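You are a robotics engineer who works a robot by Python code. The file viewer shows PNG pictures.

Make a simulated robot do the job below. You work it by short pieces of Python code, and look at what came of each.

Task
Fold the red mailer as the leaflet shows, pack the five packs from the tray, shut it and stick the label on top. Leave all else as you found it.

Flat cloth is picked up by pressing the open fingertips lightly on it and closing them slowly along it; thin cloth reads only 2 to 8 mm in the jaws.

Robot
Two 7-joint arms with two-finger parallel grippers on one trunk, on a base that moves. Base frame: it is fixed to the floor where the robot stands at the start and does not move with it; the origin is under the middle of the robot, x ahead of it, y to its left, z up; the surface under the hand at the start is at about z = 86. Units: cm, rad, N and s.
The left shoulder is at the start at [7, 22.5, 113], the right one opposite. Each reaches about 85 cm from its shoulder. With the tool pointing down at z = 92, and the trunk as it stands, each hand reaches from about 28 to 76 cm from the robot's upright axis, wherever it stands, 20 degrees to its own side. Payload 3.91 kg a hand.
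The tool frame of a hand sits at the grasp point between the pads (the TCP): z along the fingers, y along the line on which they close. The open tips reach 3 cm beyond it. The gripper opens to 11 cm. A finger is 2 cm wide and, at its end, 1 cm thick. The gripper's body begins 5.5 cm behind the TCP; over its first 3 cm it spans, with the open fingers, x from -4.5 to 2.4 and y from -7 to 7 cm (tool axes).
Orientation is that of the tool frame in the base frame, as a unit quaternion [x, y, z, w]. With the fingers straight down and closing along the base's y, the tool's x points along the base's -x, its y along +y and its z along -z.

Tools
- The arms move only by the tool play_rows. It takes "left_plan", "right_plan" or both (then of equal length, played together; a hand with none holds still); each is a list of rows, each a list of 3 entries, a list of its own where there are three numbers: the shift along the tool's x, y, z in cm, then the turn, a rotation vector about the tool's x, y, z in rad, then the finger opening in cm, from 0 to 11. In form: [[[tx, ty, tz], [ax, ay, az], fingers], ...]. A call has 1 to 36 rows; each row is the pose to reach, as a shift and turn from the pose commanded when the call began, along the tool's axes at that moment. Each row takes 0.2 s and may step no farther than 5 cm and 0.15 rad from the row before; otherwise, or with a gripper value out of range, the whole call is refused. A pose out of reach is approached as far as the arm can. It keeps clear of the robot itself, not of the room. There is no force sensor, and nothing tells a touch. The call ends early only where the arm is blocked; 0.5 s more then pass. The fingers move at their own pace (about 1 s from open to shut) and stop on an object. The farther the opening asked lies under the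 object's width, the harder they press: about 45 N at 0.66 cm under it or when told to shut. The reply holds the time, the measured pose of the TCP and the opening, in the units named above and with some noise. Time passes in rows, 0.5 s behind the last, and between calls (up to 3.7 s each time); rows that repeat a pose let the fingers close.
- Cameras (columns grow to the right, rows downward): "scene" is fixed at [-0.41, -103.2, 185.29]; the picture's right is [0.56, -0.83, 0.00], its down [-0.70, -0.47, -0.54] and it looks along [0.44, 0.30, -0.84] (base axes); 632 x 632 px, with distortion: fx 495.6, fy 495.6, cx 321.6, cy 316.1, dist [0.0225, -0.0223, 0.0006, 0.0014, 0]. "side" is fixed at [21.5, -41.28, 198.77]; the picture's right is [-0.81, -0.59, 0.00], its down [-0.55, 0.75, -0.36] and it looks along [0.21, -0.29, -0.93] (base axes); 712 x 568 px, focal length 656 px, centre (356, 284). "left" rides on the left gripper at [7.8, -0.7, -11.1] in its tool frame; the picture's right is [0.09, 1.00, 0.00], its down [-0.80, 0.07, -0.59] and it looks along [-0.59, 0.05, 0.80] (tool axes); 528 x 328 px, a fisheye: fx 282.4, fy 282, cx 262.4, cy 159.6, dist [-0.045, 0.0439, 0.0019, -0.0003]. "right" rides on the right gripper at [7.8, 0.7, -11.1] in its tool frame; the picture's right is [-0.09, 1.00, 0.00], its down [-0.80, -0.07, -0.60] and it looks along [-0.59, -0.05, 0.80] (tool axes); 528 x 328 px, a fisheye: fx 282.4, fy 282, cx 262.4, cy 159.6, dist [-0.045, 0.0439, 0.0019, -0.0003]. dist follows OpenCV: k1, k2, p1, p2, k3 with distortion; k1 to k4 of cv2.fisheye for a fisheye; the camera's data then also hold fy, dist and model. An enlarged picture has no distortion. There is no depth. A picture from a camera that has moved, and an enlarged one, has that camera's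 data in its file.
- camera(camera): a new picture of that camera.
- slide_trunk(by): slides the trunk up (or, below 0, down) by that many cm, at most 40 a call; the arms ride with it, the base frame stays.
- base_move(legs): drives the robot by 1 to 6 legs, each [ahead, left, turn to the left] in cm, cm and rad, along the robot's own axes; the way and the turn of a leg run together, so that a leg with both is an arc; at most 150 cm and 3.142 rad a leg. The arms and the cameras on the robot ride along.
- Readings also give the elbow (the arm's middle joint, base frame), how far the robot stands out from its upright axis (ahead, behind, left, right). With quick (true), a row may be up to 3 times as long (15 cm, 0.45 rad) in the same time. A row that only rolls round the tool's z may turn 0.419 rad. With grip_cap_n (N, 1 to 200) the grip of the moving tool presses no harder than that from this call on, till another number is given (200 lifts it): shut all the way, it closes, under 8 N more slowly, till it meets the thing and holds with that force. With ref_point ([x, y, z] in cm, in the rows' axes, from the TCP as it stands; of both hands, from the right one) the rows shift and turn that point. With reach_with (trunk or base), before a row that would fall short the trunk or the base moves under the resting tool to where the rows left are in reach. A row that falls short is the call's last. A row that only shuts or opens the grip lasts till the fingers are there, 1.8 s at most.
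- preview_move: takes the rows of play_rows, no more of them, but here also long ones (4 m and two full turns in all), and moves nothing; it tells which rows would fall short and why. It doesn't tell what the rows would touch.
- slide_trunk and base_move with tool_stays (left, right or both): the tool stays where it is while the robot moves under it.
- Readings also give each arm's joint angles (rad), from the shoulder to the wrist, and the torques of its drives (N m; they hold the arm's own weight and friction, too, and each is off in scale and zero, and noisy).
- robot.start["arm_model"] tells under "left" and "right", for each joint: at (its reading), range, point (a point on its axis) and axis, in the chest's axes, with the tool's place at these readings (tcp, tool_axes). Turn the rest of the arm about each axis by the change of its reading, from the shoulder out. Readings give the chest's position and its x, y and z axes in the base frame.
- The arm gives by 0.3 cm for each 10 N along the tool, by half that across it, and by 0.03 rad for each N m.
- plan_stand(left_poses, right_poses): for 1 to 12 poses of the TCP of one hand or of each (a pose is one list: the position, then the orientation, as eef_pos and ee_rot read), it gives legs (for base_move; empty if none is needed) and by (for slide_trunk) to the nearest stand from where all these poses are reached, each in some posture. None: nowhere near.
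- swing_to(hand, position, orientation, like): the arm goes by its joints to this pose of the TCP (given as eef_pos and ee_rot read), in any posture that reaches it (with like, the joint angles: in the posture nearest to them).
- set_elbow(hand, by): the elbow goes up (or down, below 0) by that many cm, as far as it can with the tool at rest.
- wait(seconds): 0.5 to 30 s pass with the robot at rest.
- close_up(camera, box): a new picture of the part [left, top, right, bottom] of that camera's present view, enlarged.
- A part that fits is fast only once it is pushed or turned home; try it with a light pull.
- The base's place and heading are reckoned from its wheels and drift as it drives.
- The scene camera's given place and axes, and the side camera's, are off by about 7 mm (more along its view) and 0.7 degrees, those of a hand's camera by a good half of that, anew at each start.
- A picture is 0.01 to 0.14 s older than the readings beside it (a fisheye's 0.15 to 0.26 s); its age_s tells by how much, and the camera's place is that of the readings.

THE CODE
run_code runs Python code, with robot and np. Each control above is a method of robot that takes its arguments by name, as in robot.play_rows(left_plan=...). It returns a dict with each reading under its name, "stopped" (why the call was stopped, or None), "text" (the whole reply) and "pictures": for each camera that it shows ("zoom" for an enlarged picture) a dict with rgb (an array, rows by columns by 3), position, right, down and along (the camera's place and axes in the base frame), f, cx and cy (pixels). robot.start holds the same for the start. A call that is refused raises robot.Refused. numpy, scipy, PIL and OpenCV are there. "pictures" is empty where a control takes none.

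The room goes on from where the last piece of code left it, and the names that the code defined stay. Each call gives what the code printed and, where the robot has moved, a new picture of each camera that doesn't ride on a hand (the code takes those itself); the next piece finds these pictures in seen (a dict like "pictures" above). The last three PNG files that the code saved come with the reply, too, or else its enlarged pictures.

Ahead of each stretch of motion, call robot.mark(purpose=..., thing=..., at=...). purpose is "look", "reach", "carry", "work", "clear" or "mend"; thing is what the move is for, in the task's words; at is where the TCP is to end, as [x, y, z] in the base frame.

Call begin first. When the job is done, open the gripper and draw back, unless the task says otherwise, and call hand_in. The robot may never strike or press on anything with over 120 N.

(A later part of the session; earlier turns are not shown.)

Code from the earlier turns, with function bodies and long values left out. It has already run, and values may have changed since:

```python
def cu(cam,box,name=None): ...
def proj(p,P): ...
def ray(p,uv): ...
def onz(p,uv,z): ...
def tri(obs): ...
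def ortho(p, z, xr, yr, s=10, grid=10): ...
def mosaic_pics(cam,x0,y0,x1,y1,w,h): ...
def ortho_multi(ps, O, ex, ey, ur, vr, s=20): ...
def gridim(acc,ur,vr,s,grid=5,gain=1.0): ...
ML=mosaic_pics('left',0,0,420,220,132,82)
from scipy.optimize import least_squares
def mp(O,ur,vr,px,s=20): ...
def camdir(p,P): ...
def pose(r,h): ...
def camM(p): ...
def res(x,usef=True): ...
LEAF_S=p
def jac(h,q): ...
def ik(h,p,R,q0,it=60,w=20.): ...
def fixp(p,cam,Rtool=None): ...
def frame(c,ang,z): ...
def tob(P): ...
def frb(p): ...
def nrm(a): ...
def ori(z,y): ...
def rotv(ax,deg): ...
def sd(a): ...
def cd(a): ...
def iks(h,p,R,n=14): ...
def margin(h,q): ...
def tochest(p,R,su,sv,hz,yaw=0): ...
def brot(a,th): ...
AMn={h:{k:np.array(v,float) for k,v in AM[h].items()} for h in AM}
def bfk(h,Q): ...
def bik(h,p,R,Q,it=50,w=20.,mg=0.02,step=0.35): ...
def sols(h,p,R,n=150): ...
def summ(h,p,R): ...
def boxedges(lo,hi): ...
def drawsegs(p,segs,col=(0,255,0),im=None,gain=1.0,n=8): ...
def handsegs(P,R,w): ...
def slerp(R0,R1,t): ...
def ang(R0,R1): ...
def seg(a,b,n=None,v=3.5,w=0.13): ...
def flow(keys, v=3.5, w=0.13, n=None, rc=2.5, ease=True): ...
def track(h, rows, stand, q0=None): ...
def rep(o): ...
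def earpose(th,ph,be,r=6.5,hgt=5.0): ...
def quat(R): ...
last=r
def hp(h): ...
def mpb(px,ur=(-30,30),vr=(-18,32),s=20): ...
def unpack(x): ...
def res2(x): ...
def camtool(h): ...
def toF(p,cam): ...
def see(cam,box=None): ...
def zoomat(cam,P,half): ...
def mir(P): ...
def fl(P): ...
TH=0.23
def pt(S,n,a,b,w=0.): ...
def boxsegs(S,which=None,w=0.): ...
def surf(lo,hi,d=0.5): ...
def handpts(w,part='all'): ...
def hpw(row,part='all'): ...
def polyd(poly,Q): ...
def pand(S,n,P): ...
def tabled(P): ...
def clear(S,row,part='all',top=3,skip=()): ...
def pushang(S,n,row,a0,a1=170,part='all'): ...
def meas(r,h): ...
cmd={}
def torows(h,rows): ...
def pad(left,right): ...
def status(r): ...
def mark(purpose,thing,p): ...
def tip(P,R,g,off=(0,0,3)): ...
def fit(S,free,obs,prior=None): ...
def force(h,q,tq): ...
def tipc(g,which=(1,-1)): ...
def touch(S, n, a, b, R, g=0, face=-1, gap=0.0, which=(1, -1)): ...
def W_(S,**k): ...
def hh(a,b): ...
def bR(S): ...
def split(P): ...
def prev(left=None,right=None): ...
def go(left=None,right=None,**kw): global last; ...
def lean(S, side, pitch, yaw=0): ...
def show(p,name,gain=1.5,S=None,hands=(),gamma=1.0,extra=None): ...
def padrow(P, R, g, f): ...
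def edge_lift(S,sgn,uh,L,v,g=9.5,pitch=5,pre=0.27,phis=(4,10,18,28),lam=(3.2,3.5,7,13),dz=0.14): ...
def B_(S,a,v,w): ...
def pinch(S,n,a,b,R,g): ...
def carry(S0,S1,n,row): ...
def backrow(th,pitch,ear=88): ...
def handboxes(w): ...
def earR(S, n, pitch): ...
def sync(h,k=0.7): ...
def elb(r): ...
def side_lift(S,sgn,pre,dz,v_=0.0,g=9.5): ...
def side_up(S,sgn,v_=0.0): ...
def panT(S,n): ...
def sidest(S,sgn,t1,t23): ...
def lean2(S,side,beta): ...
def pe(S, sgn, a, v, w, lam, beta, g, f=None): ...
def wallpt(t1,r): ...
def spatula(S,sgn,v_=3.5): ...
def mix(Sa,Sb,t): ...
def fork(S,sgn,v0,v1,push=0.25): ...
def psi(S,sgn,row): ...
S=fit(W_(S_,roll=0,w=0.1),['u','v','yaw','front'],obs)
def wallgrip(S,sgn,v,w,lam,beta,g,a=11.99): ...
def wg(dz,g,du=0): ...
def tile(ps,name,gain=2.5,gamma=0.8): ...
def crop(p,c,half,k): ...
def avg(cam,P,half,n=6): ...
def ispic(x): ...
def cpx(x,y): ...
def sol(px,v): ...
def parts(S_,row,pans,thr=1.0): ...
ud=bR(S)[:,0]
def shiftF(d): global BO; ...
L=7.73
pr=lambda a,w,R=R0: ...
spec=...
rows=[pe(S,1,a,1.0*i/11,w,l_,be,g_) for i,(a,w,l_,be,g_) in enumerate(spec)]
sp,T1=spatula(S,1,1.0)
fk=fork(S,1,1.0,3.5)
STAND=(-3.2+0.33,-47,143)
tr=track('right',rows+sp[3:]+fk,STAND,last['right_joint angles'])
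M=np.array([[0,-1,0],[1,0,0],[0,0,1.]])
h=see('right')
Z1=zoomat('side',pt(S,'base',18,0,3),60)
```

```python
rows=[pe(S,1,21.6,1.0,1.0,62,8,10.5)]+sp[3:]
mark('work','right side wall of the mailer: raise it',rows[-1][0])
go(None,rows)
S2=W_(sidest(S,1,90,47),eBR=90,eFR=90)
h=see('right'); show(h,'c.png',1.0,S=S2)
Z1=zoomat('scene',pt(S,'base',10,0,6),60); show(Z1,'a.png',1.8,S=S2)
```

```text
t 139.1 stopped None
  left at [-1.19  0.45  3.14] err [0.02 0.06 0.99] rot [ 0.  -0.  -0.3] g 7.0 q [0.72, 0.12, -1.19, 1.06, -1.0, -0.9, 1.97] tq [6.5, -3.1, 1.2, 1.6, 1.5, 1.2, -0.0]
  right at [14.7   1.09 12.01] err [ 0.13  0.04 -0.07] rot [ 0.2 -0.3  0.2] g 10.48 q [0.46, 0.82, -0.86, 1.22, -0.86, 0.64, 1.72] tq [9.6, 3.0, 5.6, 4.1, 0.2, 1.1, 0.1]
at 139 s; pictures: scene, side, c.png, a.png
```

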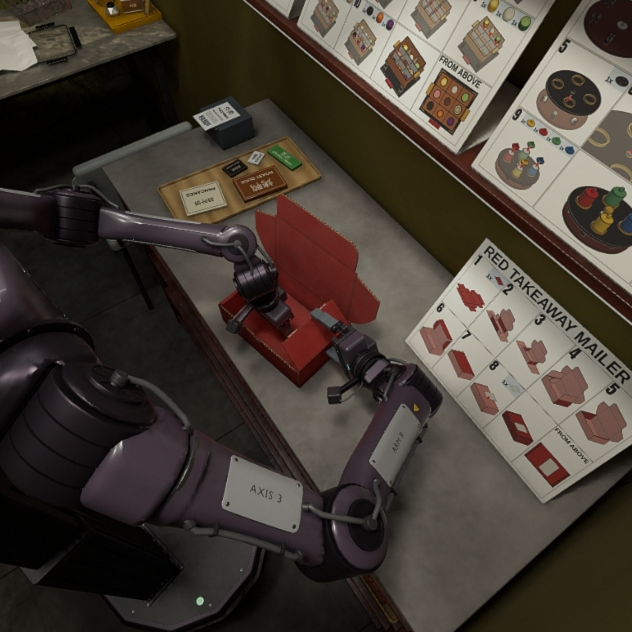

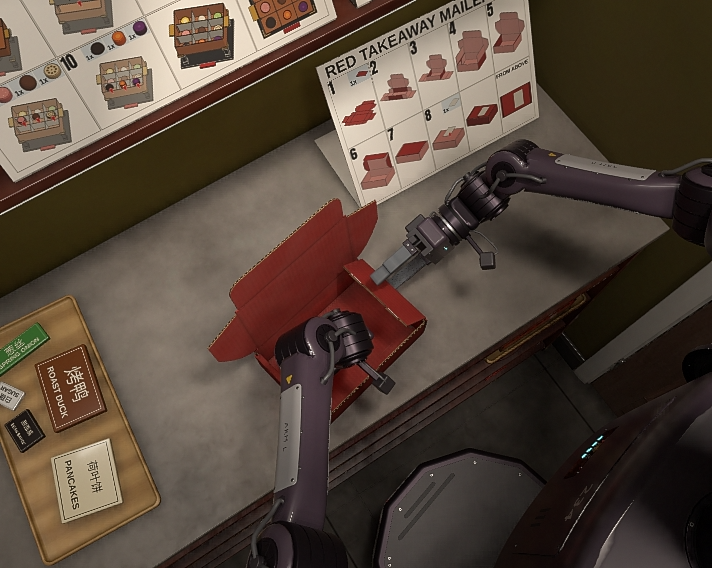

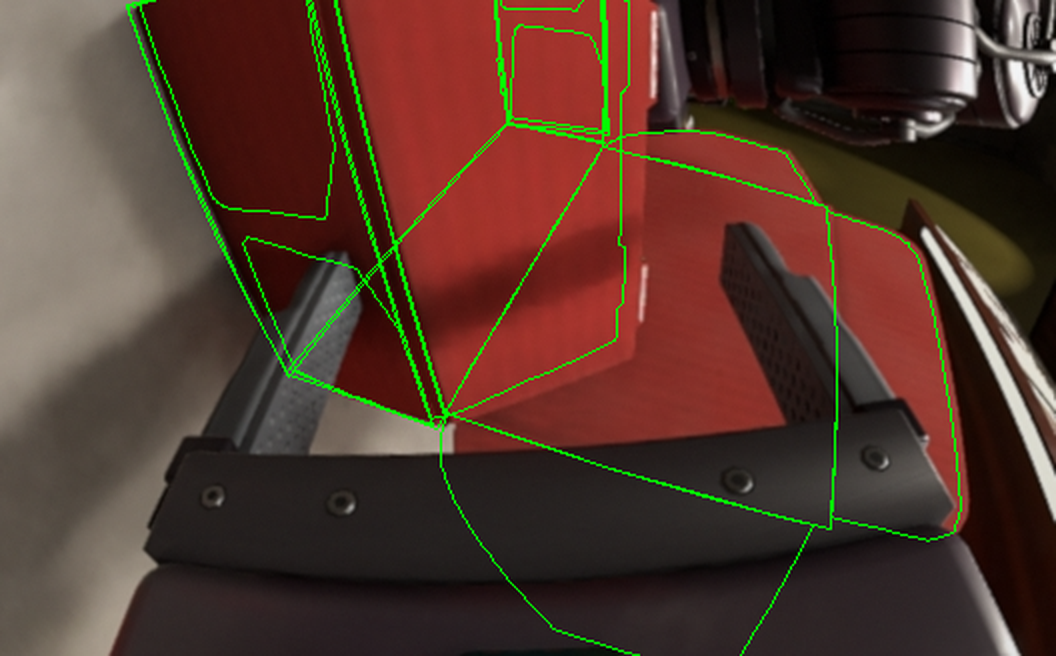

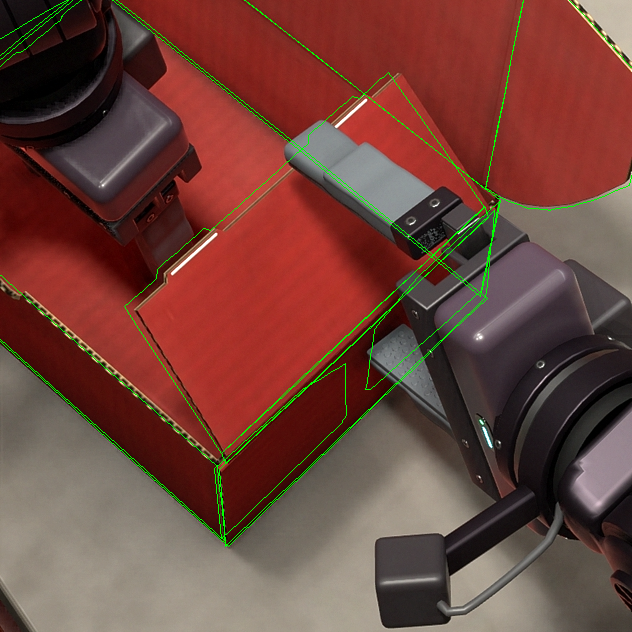

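```python
spec=[(70,6.1,8.8,8),(70,6.1,7,8),(66,6.1,7,8),(59,6.1,6.9,9),(52,5.9,6.7,9),(45,5.7,6.5,10),(38,5.5,6.3,11),(31,5.2,6.0,12),(24,4.9,5.7,14),(18,4.5,5.3,16),(12,4.1,4.8,18),(7,3.7,4.1,20),(3,3.3,3.3,22),(0,2.9,2.4,24),(-0.5,2.4,1.6,26)]
rows=[]
for i,(l_,w1,g_,be) in enumerate(spec):
    t=max(0,i-2)/(len(spec)-3); rows.append(pe(S,1,12.43-0.25*(1 if i<11 else 0.6),1.0*(1-t)+5.0*t,w1,l_,be,g_))
rows.append(wallgrip(S,1,5.3,1.8,0,28,1.4,a=11.9))
for r_ in rows: print(np.round(r_[0],1),hh(r_,cmd['left']),clear(S,r_,top=2,skip=('wR','sR','iR','eBR','eFR')))
prev(None,rows)
mark('work','right inner wall of the mailer: roll it over',rows[-1][0])
go(None,rows,grip_cap_n=25)
S2=W_(sidest(S,1,90,176),eBR=90,eFR=90)
h=see('right'); show(h,'c.png',1.0,S=S2)
Z1=zoomat('side',pt(S,'base',10,0,3),50); show(Z1,'a.png',1.8)
Z1=zoomat('scene',pt(S,'base',10,0,6),60); show(Z1,'b.png',1.8,S=S2)
```

```text
[14.8  1.  11.3] 6.0 [('base', 5.11), ('fR', 5.13)]
[15.1  1.  10.4] 6.1 [('base', 5.11), ('fR', 5.13)]
[14.8  1.  10.5] 5.6 [('fR', 5.04), ('base', 5.13)]
[14.3  1.3 10.6] 4.7 [('fR', 4.8), ('base', 5.17)]
[13.8  1.7 10.4] 4.1 [('fR', 4.41), ('base', 5.03)]
[13.3  2.  10.1] 3.5 [('fR', 4.21), ('base', 4.89)]
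[12.9  2.3  9.8] 3.2 [('fR', 4.04), ('base', 4.77)]
[12.5  2.6  9.3] 3.0 [('fR', 3.88), ('lid', 4.37)]
[12.1  2.8  8.7] 3.0 [('fR', 3.89), ('lid', 4.06)]
[11.9  3.1  8.1] 3.2 [('fR', 3.87), ('lid', 3.96)]
[11.8  3.3  7.4] 2.5 [('back', 3.65), ('base', 3.68)]
[12.   3.6  6.7] 2.1 [('back', 3.31), ('base', 3.33)]
[12.2  3.8  6.2] 1.9 [('base', 2.92), ('back', 2.95)]
[12.5  4.   5.6] 2.0 [('base', 2.49), ('back', 2.59)]
[12.9  4.2  5.1] 2.3 [('base', 1.94), ('table', 2.17)]
[13.4  4.4  4.4] 2.8 [('base', 1.33), ('table', 1.56)]
16 rows: every row is in reach
t 143.4 stopped None
  left at [-1.1   0.42  3.12] err [0.11 0.03 0.97] rot [ 0.1 -0.  -0.2] g 7.0 q [0.72, 0.11, -1.2, 1.06, -1.0, -0.9, 1.96] tq [5.8, -2.5, 0.7, 1.7, 1.0, 1.4, -0.1]
  right at [13.31  4.36  4.44] err [-0.04 -0.05 -0.  ] rot [-0.3 -0.   0.2] g 1.5 q [0.64, 0.68, -1.28, 1.5, -0.5, -0.83, 1.75] tq [11.6, 1.8, 6.9, 3.8, 1.4, -0.3, -0.0]
at 144 s; pictures: scene, side, c.png, a.png, b.png
```

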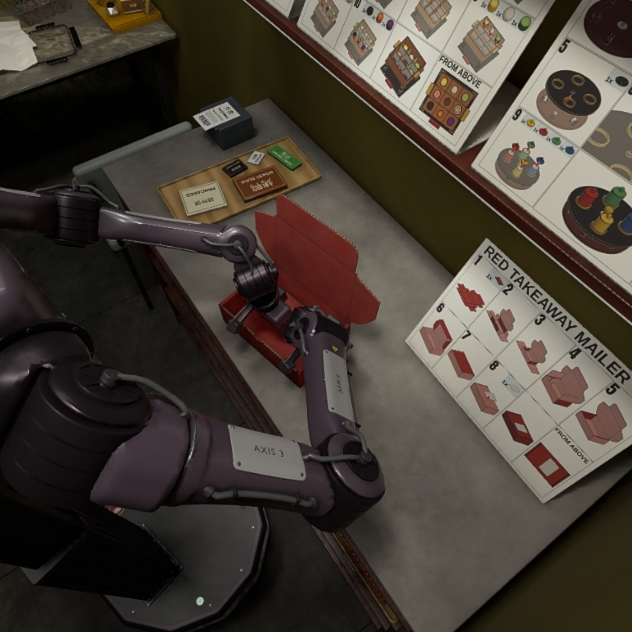

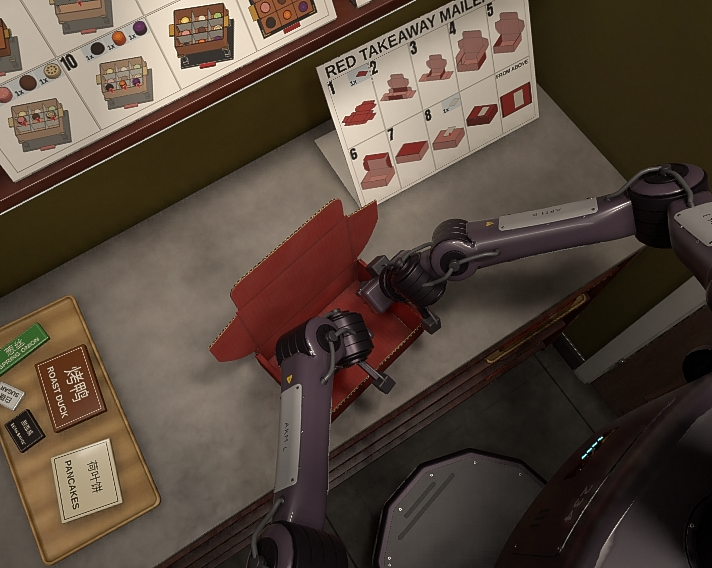

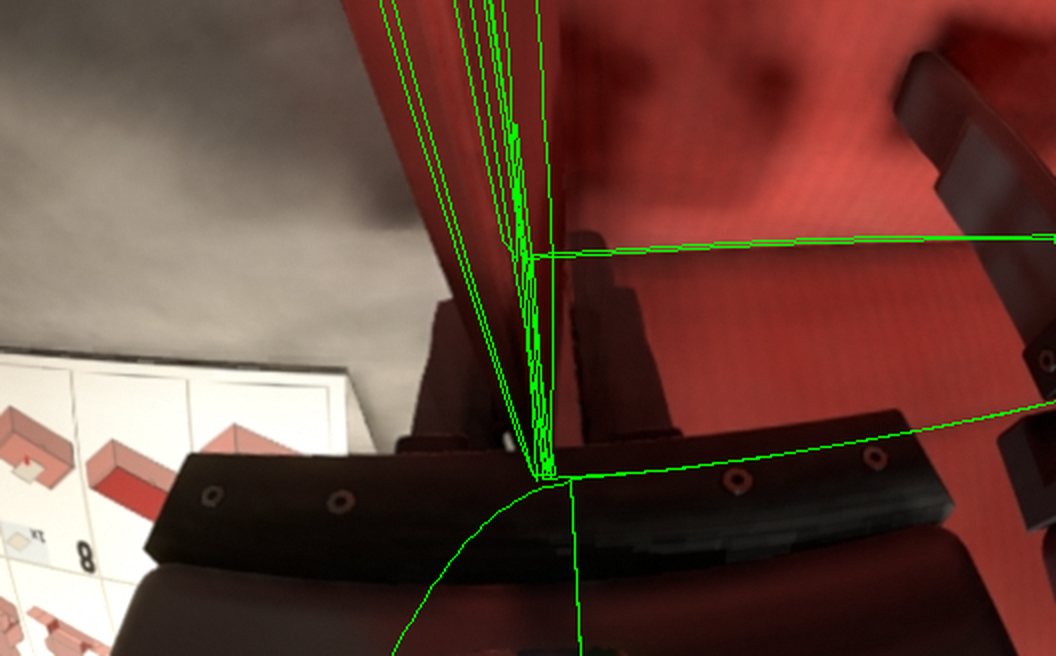

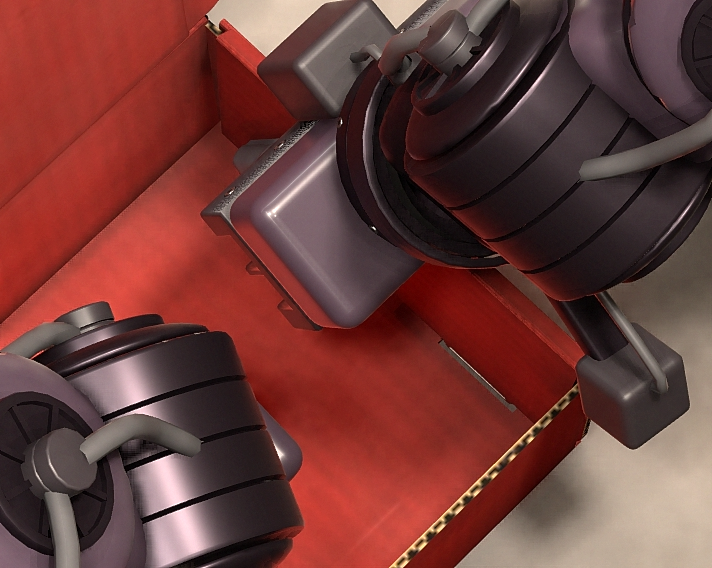

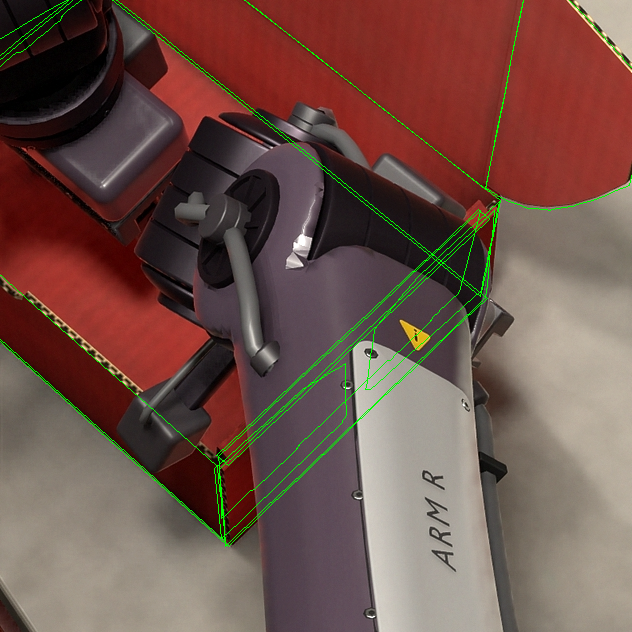

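```python
c=cmd['right']; p=c[0]+0.1*ud
TQ0R=np.array(last['right_joint torques'])
rows=[(p,c[1],0.0)]+[(p+np.array([0.02*d,-0.08*d,-d]),c[1],0.0) for d in (0.15,0.4,0.8,1.3,1.8,2.3,2.75,3.1,3.3)]
mark('work','right side wall of the mailer: press inner wall out and its top down',rows[-1][0])
go(None,rows,grip_cap_n=6)
print(force('right',last['right_joint angles'],np.array(last['right_joint torques'])-TQ0R))
Z1=avg('side',pt(S,'base',11.6,-4.2,0),22,3); show(Z1,'a.png',2.2,gamma=0.8)
```

```text
t 146.8 stopped None
  left at [-1.09  0.4   3.12] err [0.13 0.01 0.97] rot [ 0.6  0.1 -0.1] g 7.0 q [0.72, 0.11, -1.2, 1.05, -0.98, -0.9, 1.96] tq [3.7, -2.6, 0.5, 2.1, -0.3, 1.4, 0.0]
  right at [13.46  4.35  3.17] err [-0.06  0.21  2.03] rot [-1.1 -0.  -0.4] g 1.02 q [0.65, 0.65, -1.3, 1.43, -0.5, -0.81, 1.75] tq [-2.6, -0.7, -3.7, -2.8, -1.5, 1.6, 0.0]
(array([ -6.1,   6.9, -40.5]), array([-0.6,  0.1,  0.7,  0.1,  0.4,  0.1, -0. ]))
at 148 s; pictures: scene, side, a.png
```

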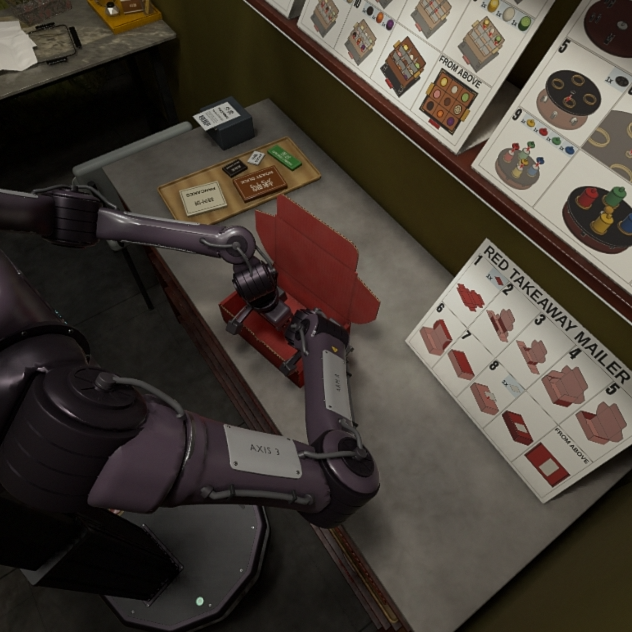

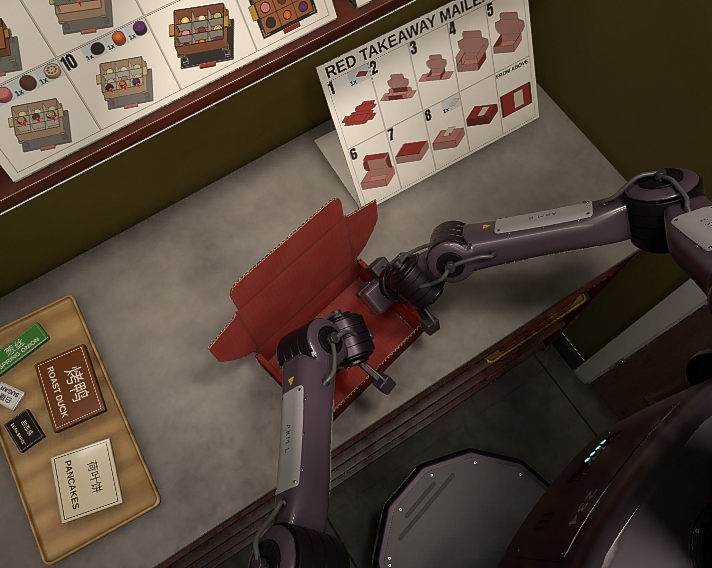

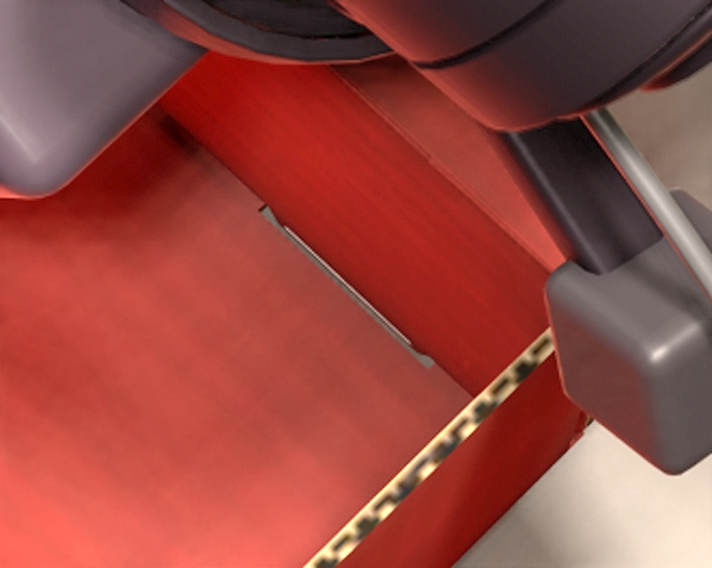

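```python
c=cmd['right']; p=c[0]
rows=[(p+np.array([0,-0.03,-0.3]),c[1],0.0),(p+np.array([0,-0.04,-0.4]),c[1],0.0),(p+np.array([0,0.05,0.7]),c[1],0.0),(p+np.array([-0.03,0.15,1.7]),c[1],1.8),(p+np.array([-0.05,0.2,2.5]),c[1],1.8),(p+np.array([-0.05,0.2,3.1]),c[1],1.8)]
mark('work','right side wall of the mailer: press home and check that the tabs hold',rows[-1][0])
go(None,rows)
Z1=avg('side',pt(S,'base',11.6,-4.2,0),22,3); show(Z1,'a.png',2.2,gamma=0.8)
TS=[toF(p,'scene') for p in mosaic_pics('scene',145,85,335,230,106,106)]; TD=[toF(p,'side') for p in mosaic_pics('side',0,285,170,568,120,96)]
for nm,ps in (('b.png',TS),('c.png',TD)):
    gridim(ortho_multi(ps,[0,0,0.2],[1,0,0],[0,1,0],(-70,-22),(2,54),22),(-70,-22),(2,54),22,5,1.6).save(nm)
```

```text
t 150.4 stopped None
  left at [-1.09  0.43  3.12] err [0.12 0.04 0.97] rot [ 0.1  0.1 -0.1] g 7.0 q [0.72, 0.11, -1.19, 1.06, -1.0, -0.91, 1.97] tq [6.0, -2.2, 0.8, 1.4, 1.0, 1.3, -0.1]
  right at [13.43  4.42  4.28] err [-0.04  0.07  0.04] rot [-0.1 -0.1  0.1] g 1.76 q [0.64, 0.68, -1.29, 1.5, -0.49, -0.83, 1.75] tq [10.5, 0.7, 5.7, 4.0, 1.0, -0.1, 0.0]
at 150 s; pictures: scene, side, a.png, b.png, c.png
```

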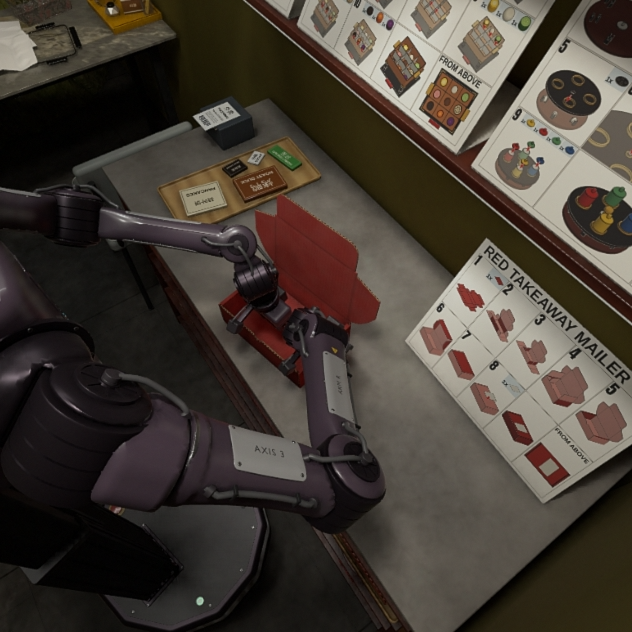

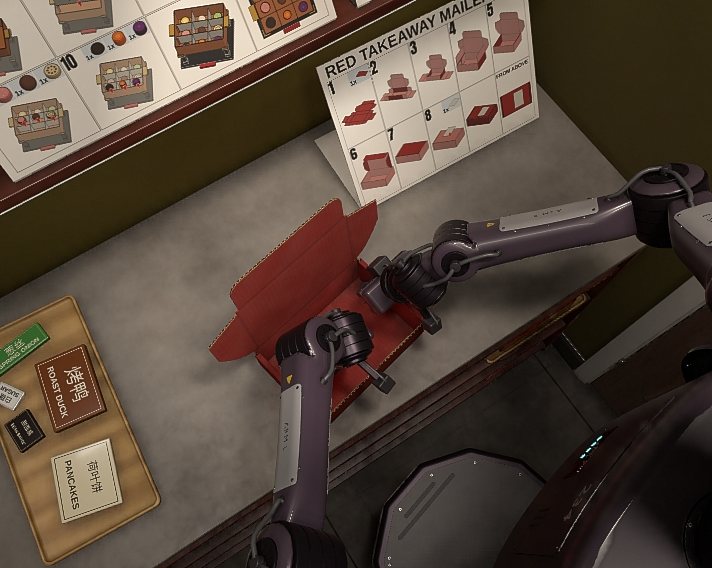

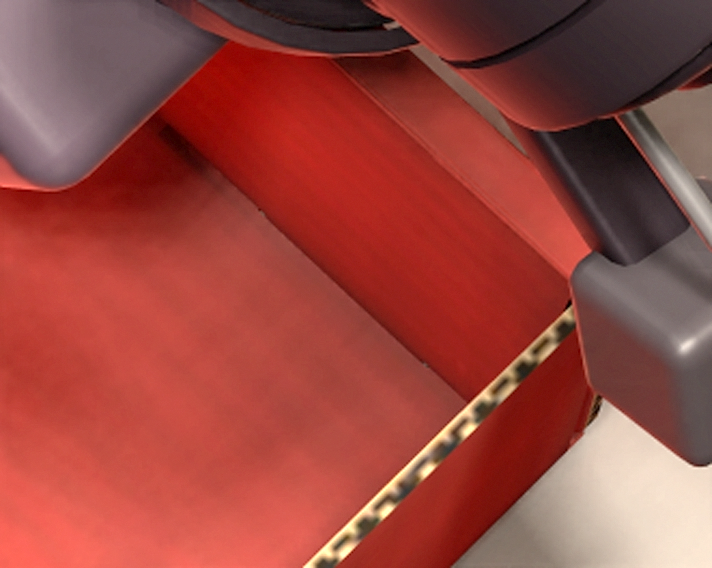

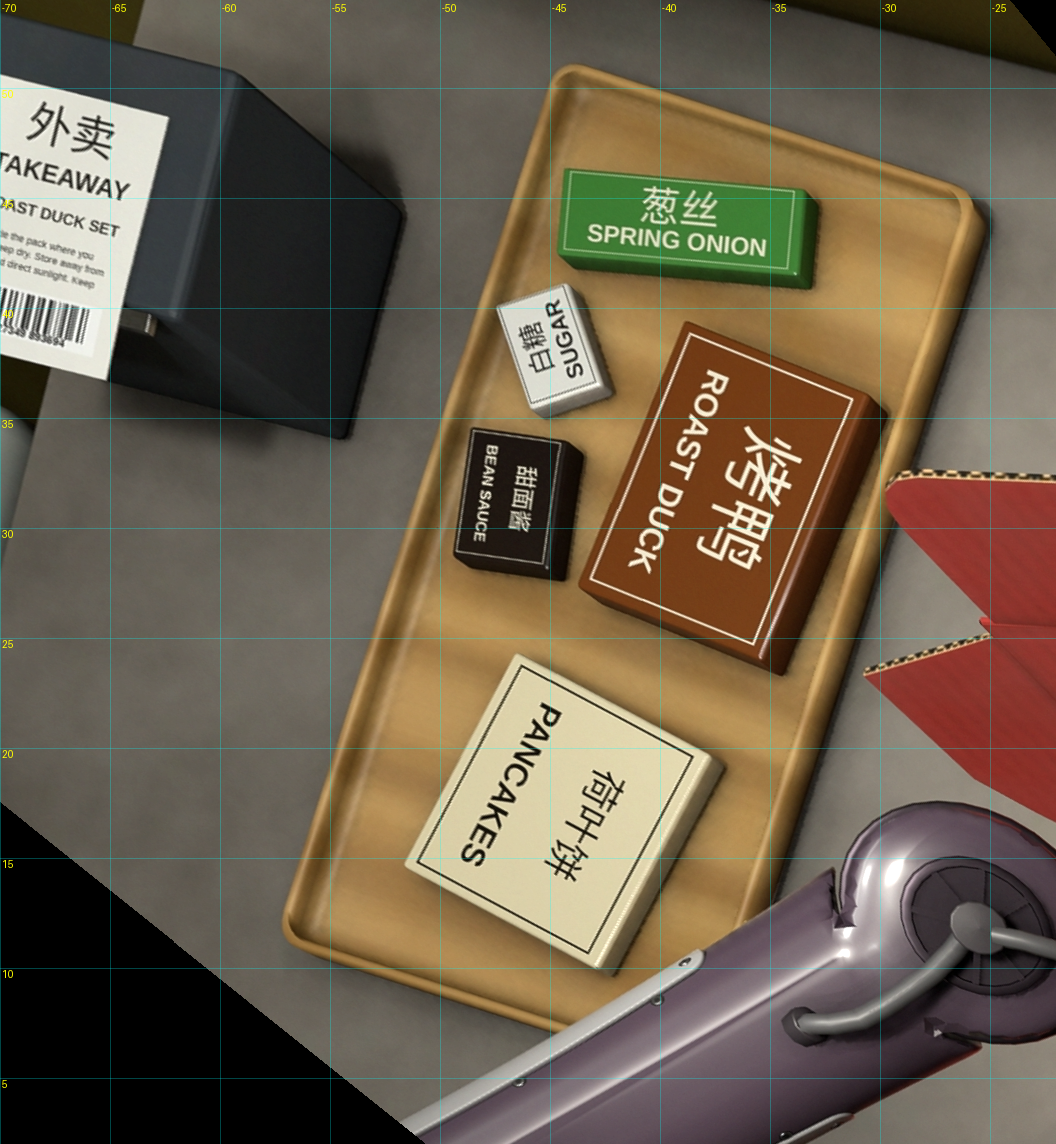

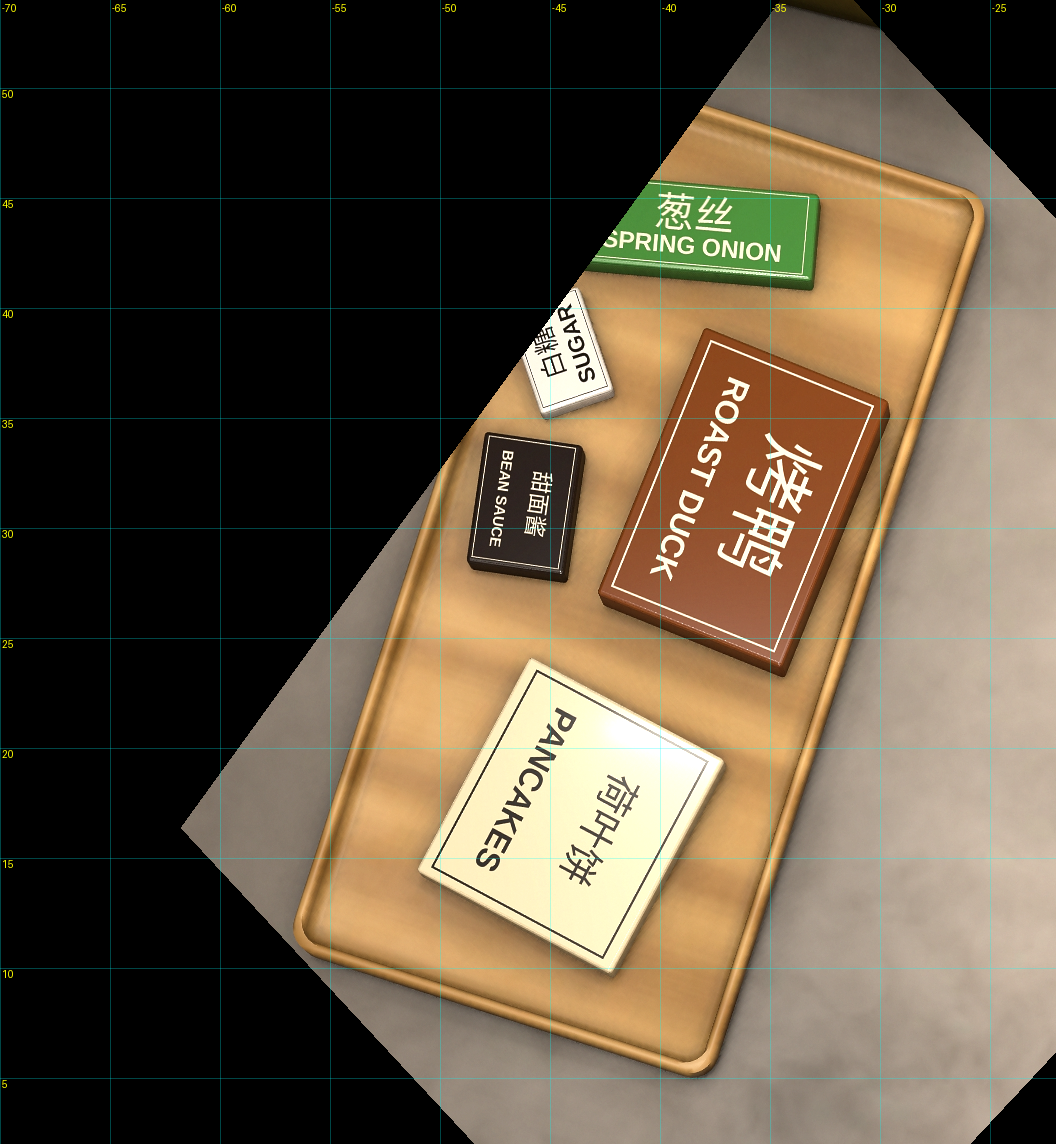

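```python
S=W_(S,wR=90,t23R=180,eBR=90,eFR=90,eBL=90,eFL=90)
CS=TS[0]['position']; CD=TD[0]['position']
def o2F(x,y): return np.array([-70+x/22,54-y/22,0.2])
def tri2(a,b):
    d1=nrm(o2F(*a)-CS); d2=nrm(o2F(*b)-CD); t=np.linalg.lstsq(np.stack([d1,-d2],1),CD-CS,rcond=None)[0]
    p1=CS+t[0]*d1; p2=CD+t[1]*d2; return (p1+p2)/2,np.linalg.norm(p1-p2)
obs={'pan':[((521,666),(537,671)),((693,757),(707,762)),((591,953),(603,958)),((417,862),(432,867))],
'duck':[((690,333),(711,341)),((853,399),(874,406)),((754,644),(774,651)),((590,580),(611,586))],
'bean':[((474,430),(488,435)),((564,442),(578,447)),((548,568),(562,573)),((458,555),(471,561))],
'onion':[((798,190),(809,196)),((795,270),(803,274))],'sugar':[((600,383),(610,388)),((532,406),(543,409))],
'rim':[((288,925),(300,930)),((965,197),(975,202))],'floor':[((612,975),(612,975)),((783,676),(783,676)),((565,581),(566,581))]}
for k,v in obs.items():
    print(k,[(np.round(tri2(*o)[0],2).tolist(),round(tri2(*o)[1],2)) for o in v])
a=see('scene',[185,85,265,165]); show(a,'a.png',1.8)
print(TS[0]['position'])
for i,p in enumerate(ML[:0]): pass
show(toF(LEAF_S,'scene'),'b.png',1.5)
```

```text
pan [([-45.35, 23.07, 1.25], np.float64(0.01)), ([-37.71, 19.03, 1.14], np.float64(0.04)), ([-42.42, 10.25, 1.01], np.float64(0.07)), ([-50.09, 14.28, 1.18], np.float64(0.03))]
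duck [([-37.46, 37.76, 1.6], np.float64(0.04)), ([-30.14, 34.82, 1.61], np.float64(0.0)), ([-34.64, 23.87, 1.54], np.float64(0.04)), ([-41.95, 26.74, 1.58], np.float64(0.02))]
bean [([-47.59, 33.78, 1.12], np.float64(0.02)), ([-43.53, 33.23, 1.13], np.float64(0.02)), ([-44.25, 27.55, 1.13], np.float64(0.03)), ([-48.36, 28.15, 1.06], np.float64(0.08))]
onion [([-33.13, 44.69, 0.95], np.float64(0.08)), ([-33.43, 41.26, 0.75], np.float64(0.05))]
sugar [([-42.13, 36.05, 0.87], np.float64(0.07)), ([-45.16, 35.03, 0.92], np.float64(0.02))]
rim [([-56.1, 11.52, 0.99], np.float64(0.07)), ([-25.64, 44.43, 0.89], np.float64(0.06))]
floor [([-42.18, 9.68, 0.2], np.float64(0.0)), ([-34.41, 23.27, 0.2], np.float64(0.0)), ([-44.26, 27.56, 0.26], np.float64(0.01))]
[ 44.61655521 -37.03185966  98.91697319]
at 150 s; pictures: a.png, b.png
```

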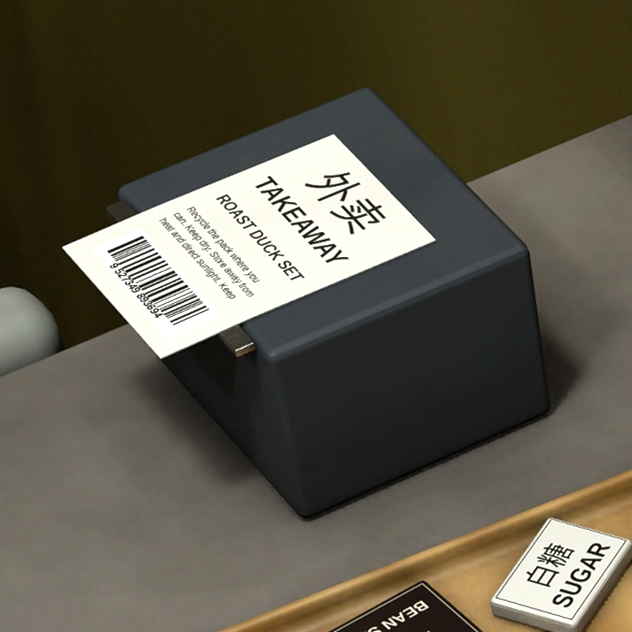

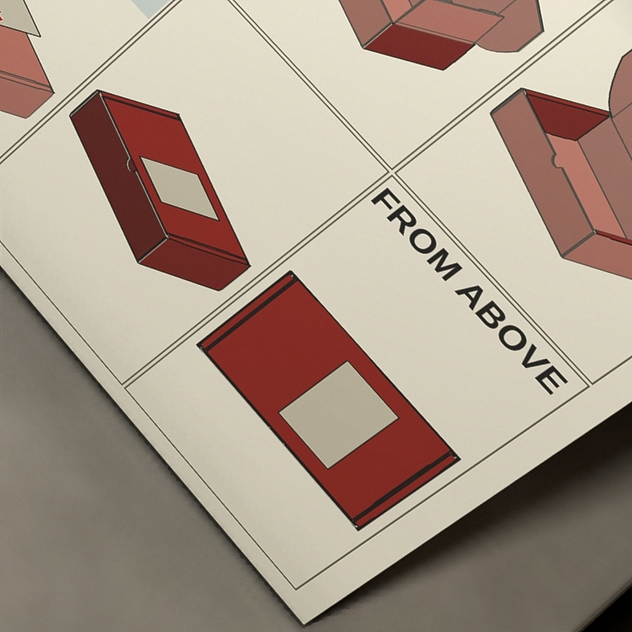

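```python
sc=see('scene'); sd_=see('side')
def lineplane(p,a,b): n=np.cross(ray(p,np.array(a,float)),ray(p,np.array(b,float))); n=nrm(n); return n,n@p['position']
a=see('scene',[230,0,470,240]); show(a,'a.png',2.0,gamma=0.8)
b=see('side',[0,0,400,320]); show(b,'b.png',2.0,gamma=0.8)
c=see('scene',[0,90,260,350]); show(c,'c.png',2.6,gamma=0.7)
for h in ('left','right'): print(np.round(AMn[h]['range'],2).tolist())
```

```text
[[-1.15, 2.97], [-0.4, 2.57], [-2.57, 2.57], [0.03, 2.51], [-1.47, 1.47], [-2.01, 2.01], [-3.0, 3.0]]
[[-1.15, 2.97], [-0.4, 2.57], [-2.57, 2.57], [0.03, 2.51], [-1.47, 1.47], [-2.01, 2.01], [-3.0, 3.0]]
at 150 s; pictures: a.png, b.png, c.png
```

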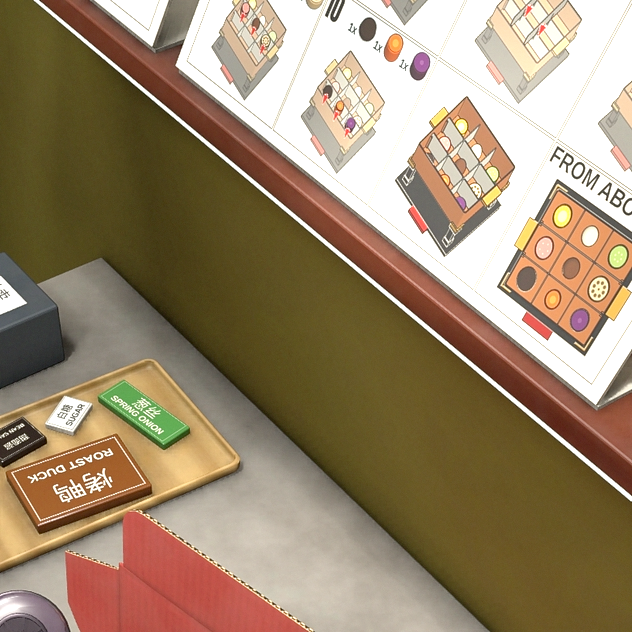

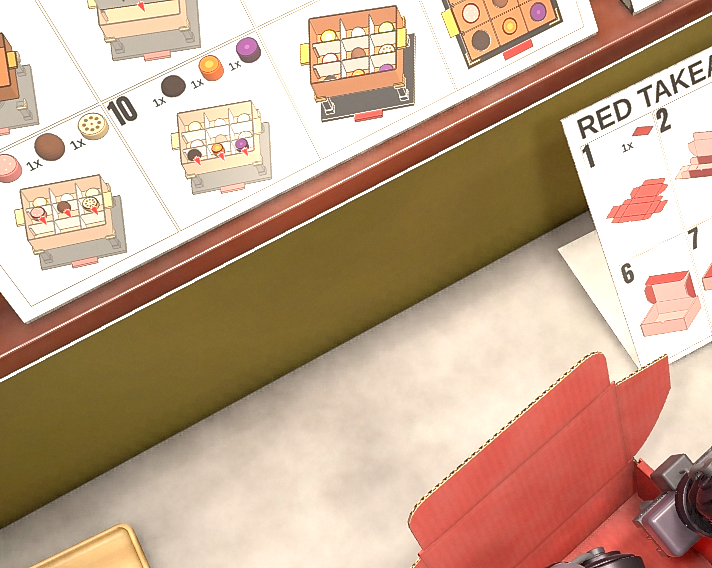

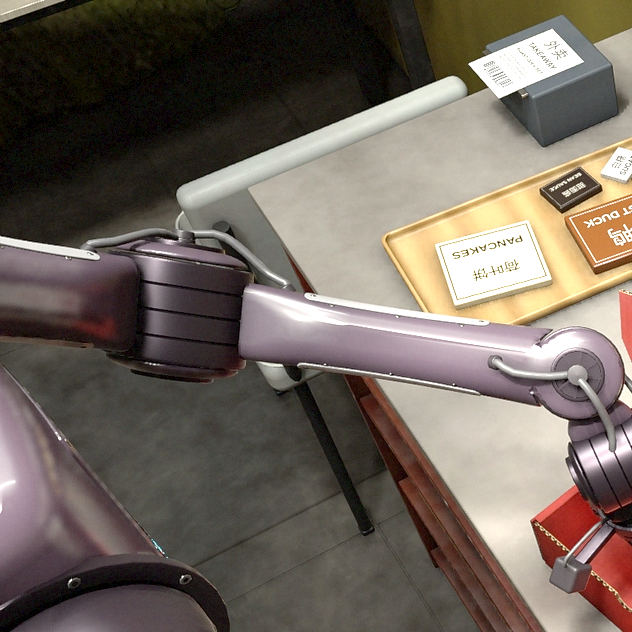

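```python
def tri_(obs):
    A_=np.zeros((3,3)); b_=np.zeros(3)
    for p,px in obs:
        d=nrm(ray(p,np.array(px,float))); M_=np.eye(3)-np.outer(d,d); A_+=M_; b_+=M_@p['position']
    P=np.linalg.solve(A_,b_); return np.round(P,2),[round(float(np.linalg.norm(np.cross(P-p['position'],nrm(ray(p,np.array(px,float)))))),2) for p,px in obs]
print('shelf leaflet',tri_([(a,(600,405)),(b,(597,32))]),tri_([(a,(176,66)),(b,(22,320))]))
print('wall base',[np.round(onz(a,np.array(p,float),-0.23),1) for p in [(102,258),(480,625)]])
print('chair foot',np.round(onz(c,np.array((366,530.)),-86.3),1),'seat corner at 45',np.round(onz(c,np.array((280,385.)),-41),1),'back ends at w=-4',[np.round(onz(c,np.array(p,float),-4),1) for p in [(190,197),(452,90)]])
print('counter left edge',[np.round(onz(c,np.array(p,float),-0.23),1) for p in [(248,187),(480,90),(520,630)]])
Lz=avg('scene',[-60,40,7],40,3); show(Lz,'a.png',1.8)
```

```text
shelf leaflet (array([21.82, 19.99, 49.9 ]), [0.06, 0.06]) (array([-18.92,  30.23,  50.1 ]), [0.12, 0.12])
wall base [array([-62. ,  61.1,  -0.2]), array([ 6.9, 43.4, -0.2])]
chair foot [-89.8   3.9 -86.3] seat corner at 45 [-86.8   2.  -41. ] back ends at w=-4 [array([-84.5,   2.6,  -4. ]), array([-75.7,  36.9,  -4. ])]
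counter left edge [array([-76. ,   6.6,  -0.2]), array([-68.6,  36.5,  -0.2]), array([ -7.9, -12.8,  -0.2])]
at 150 s; pictures: a.png
```

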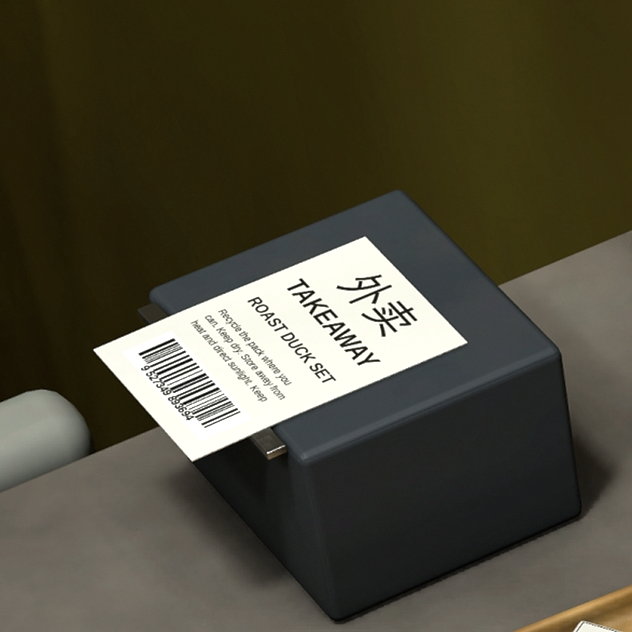

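```python
for bot,top in (((335,621),(296,461)),((582,515),(560,350))):
    P0=onz(Lz,np.array(bot,float),-0.23); f=lambda x: proj(Lz,P0+[0,0,x[0]])-np.array(top); s_=least_squares(f,[7.]); print(np.round(P0,2),s_.x,s_.fun)
for wl in (6.0,6.5,7.0):
    C=np.array([onz(Lz,np.array(p,float),wl) for p in [(93,349),(191,462),(467,343),(363,237)]])
    print(wl,np.round(C,2).tolist(),np.round([np.linalg.norm(C[i]-C[(i+1)%4]) for i in range(4)],2),np.degrees(np.arctan2(*(C[2]-C[1])[1::-1])))
Z2=zoomat('scene',pt(S,'base',0,3,10),85); show(Z2,'b.png',1.8,S=S)
Z1=zoomat('side',pt(S,'base',0,3,8),110); show(Z1,'a.png',1.4,S=S)
```

```text
[-54.73  34.32  -0.23] [7.14395654] [ 6.11940717 -1.24844656]
[-51.99  44.64  -0.23] [7.2645896] [-0.11879378  0.015935  ]
6.0 [[-66.18, 34.27, 6.0], [-58.66, 32.31, 6.0], [-55.97, 43.59, 6.0], [-63.48, 45.43, 6.0]] [ 7.77 11.6   7.73 11.48] 76.59131219733975
6.5 [[-65.58, 33.89, 6.5], [-58.1, 31.93, 6.5], [-55.43, 43.16, 6.5], [-62.9, 44.99, 6.5]] [ 7.73 11.54  7.69 11.42] 76.59131219733975
7.0 [[-64.98, 33.5, 7.0], [-57.55, 31.56, 7.0], [-54.89, 42.72, 7.0], [-62.32, 44.54, 7.0]] [ 7.69 11.47  7.65 11.36] 76.59131219733979
at 150 s; pictures: b.png, a.png
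```

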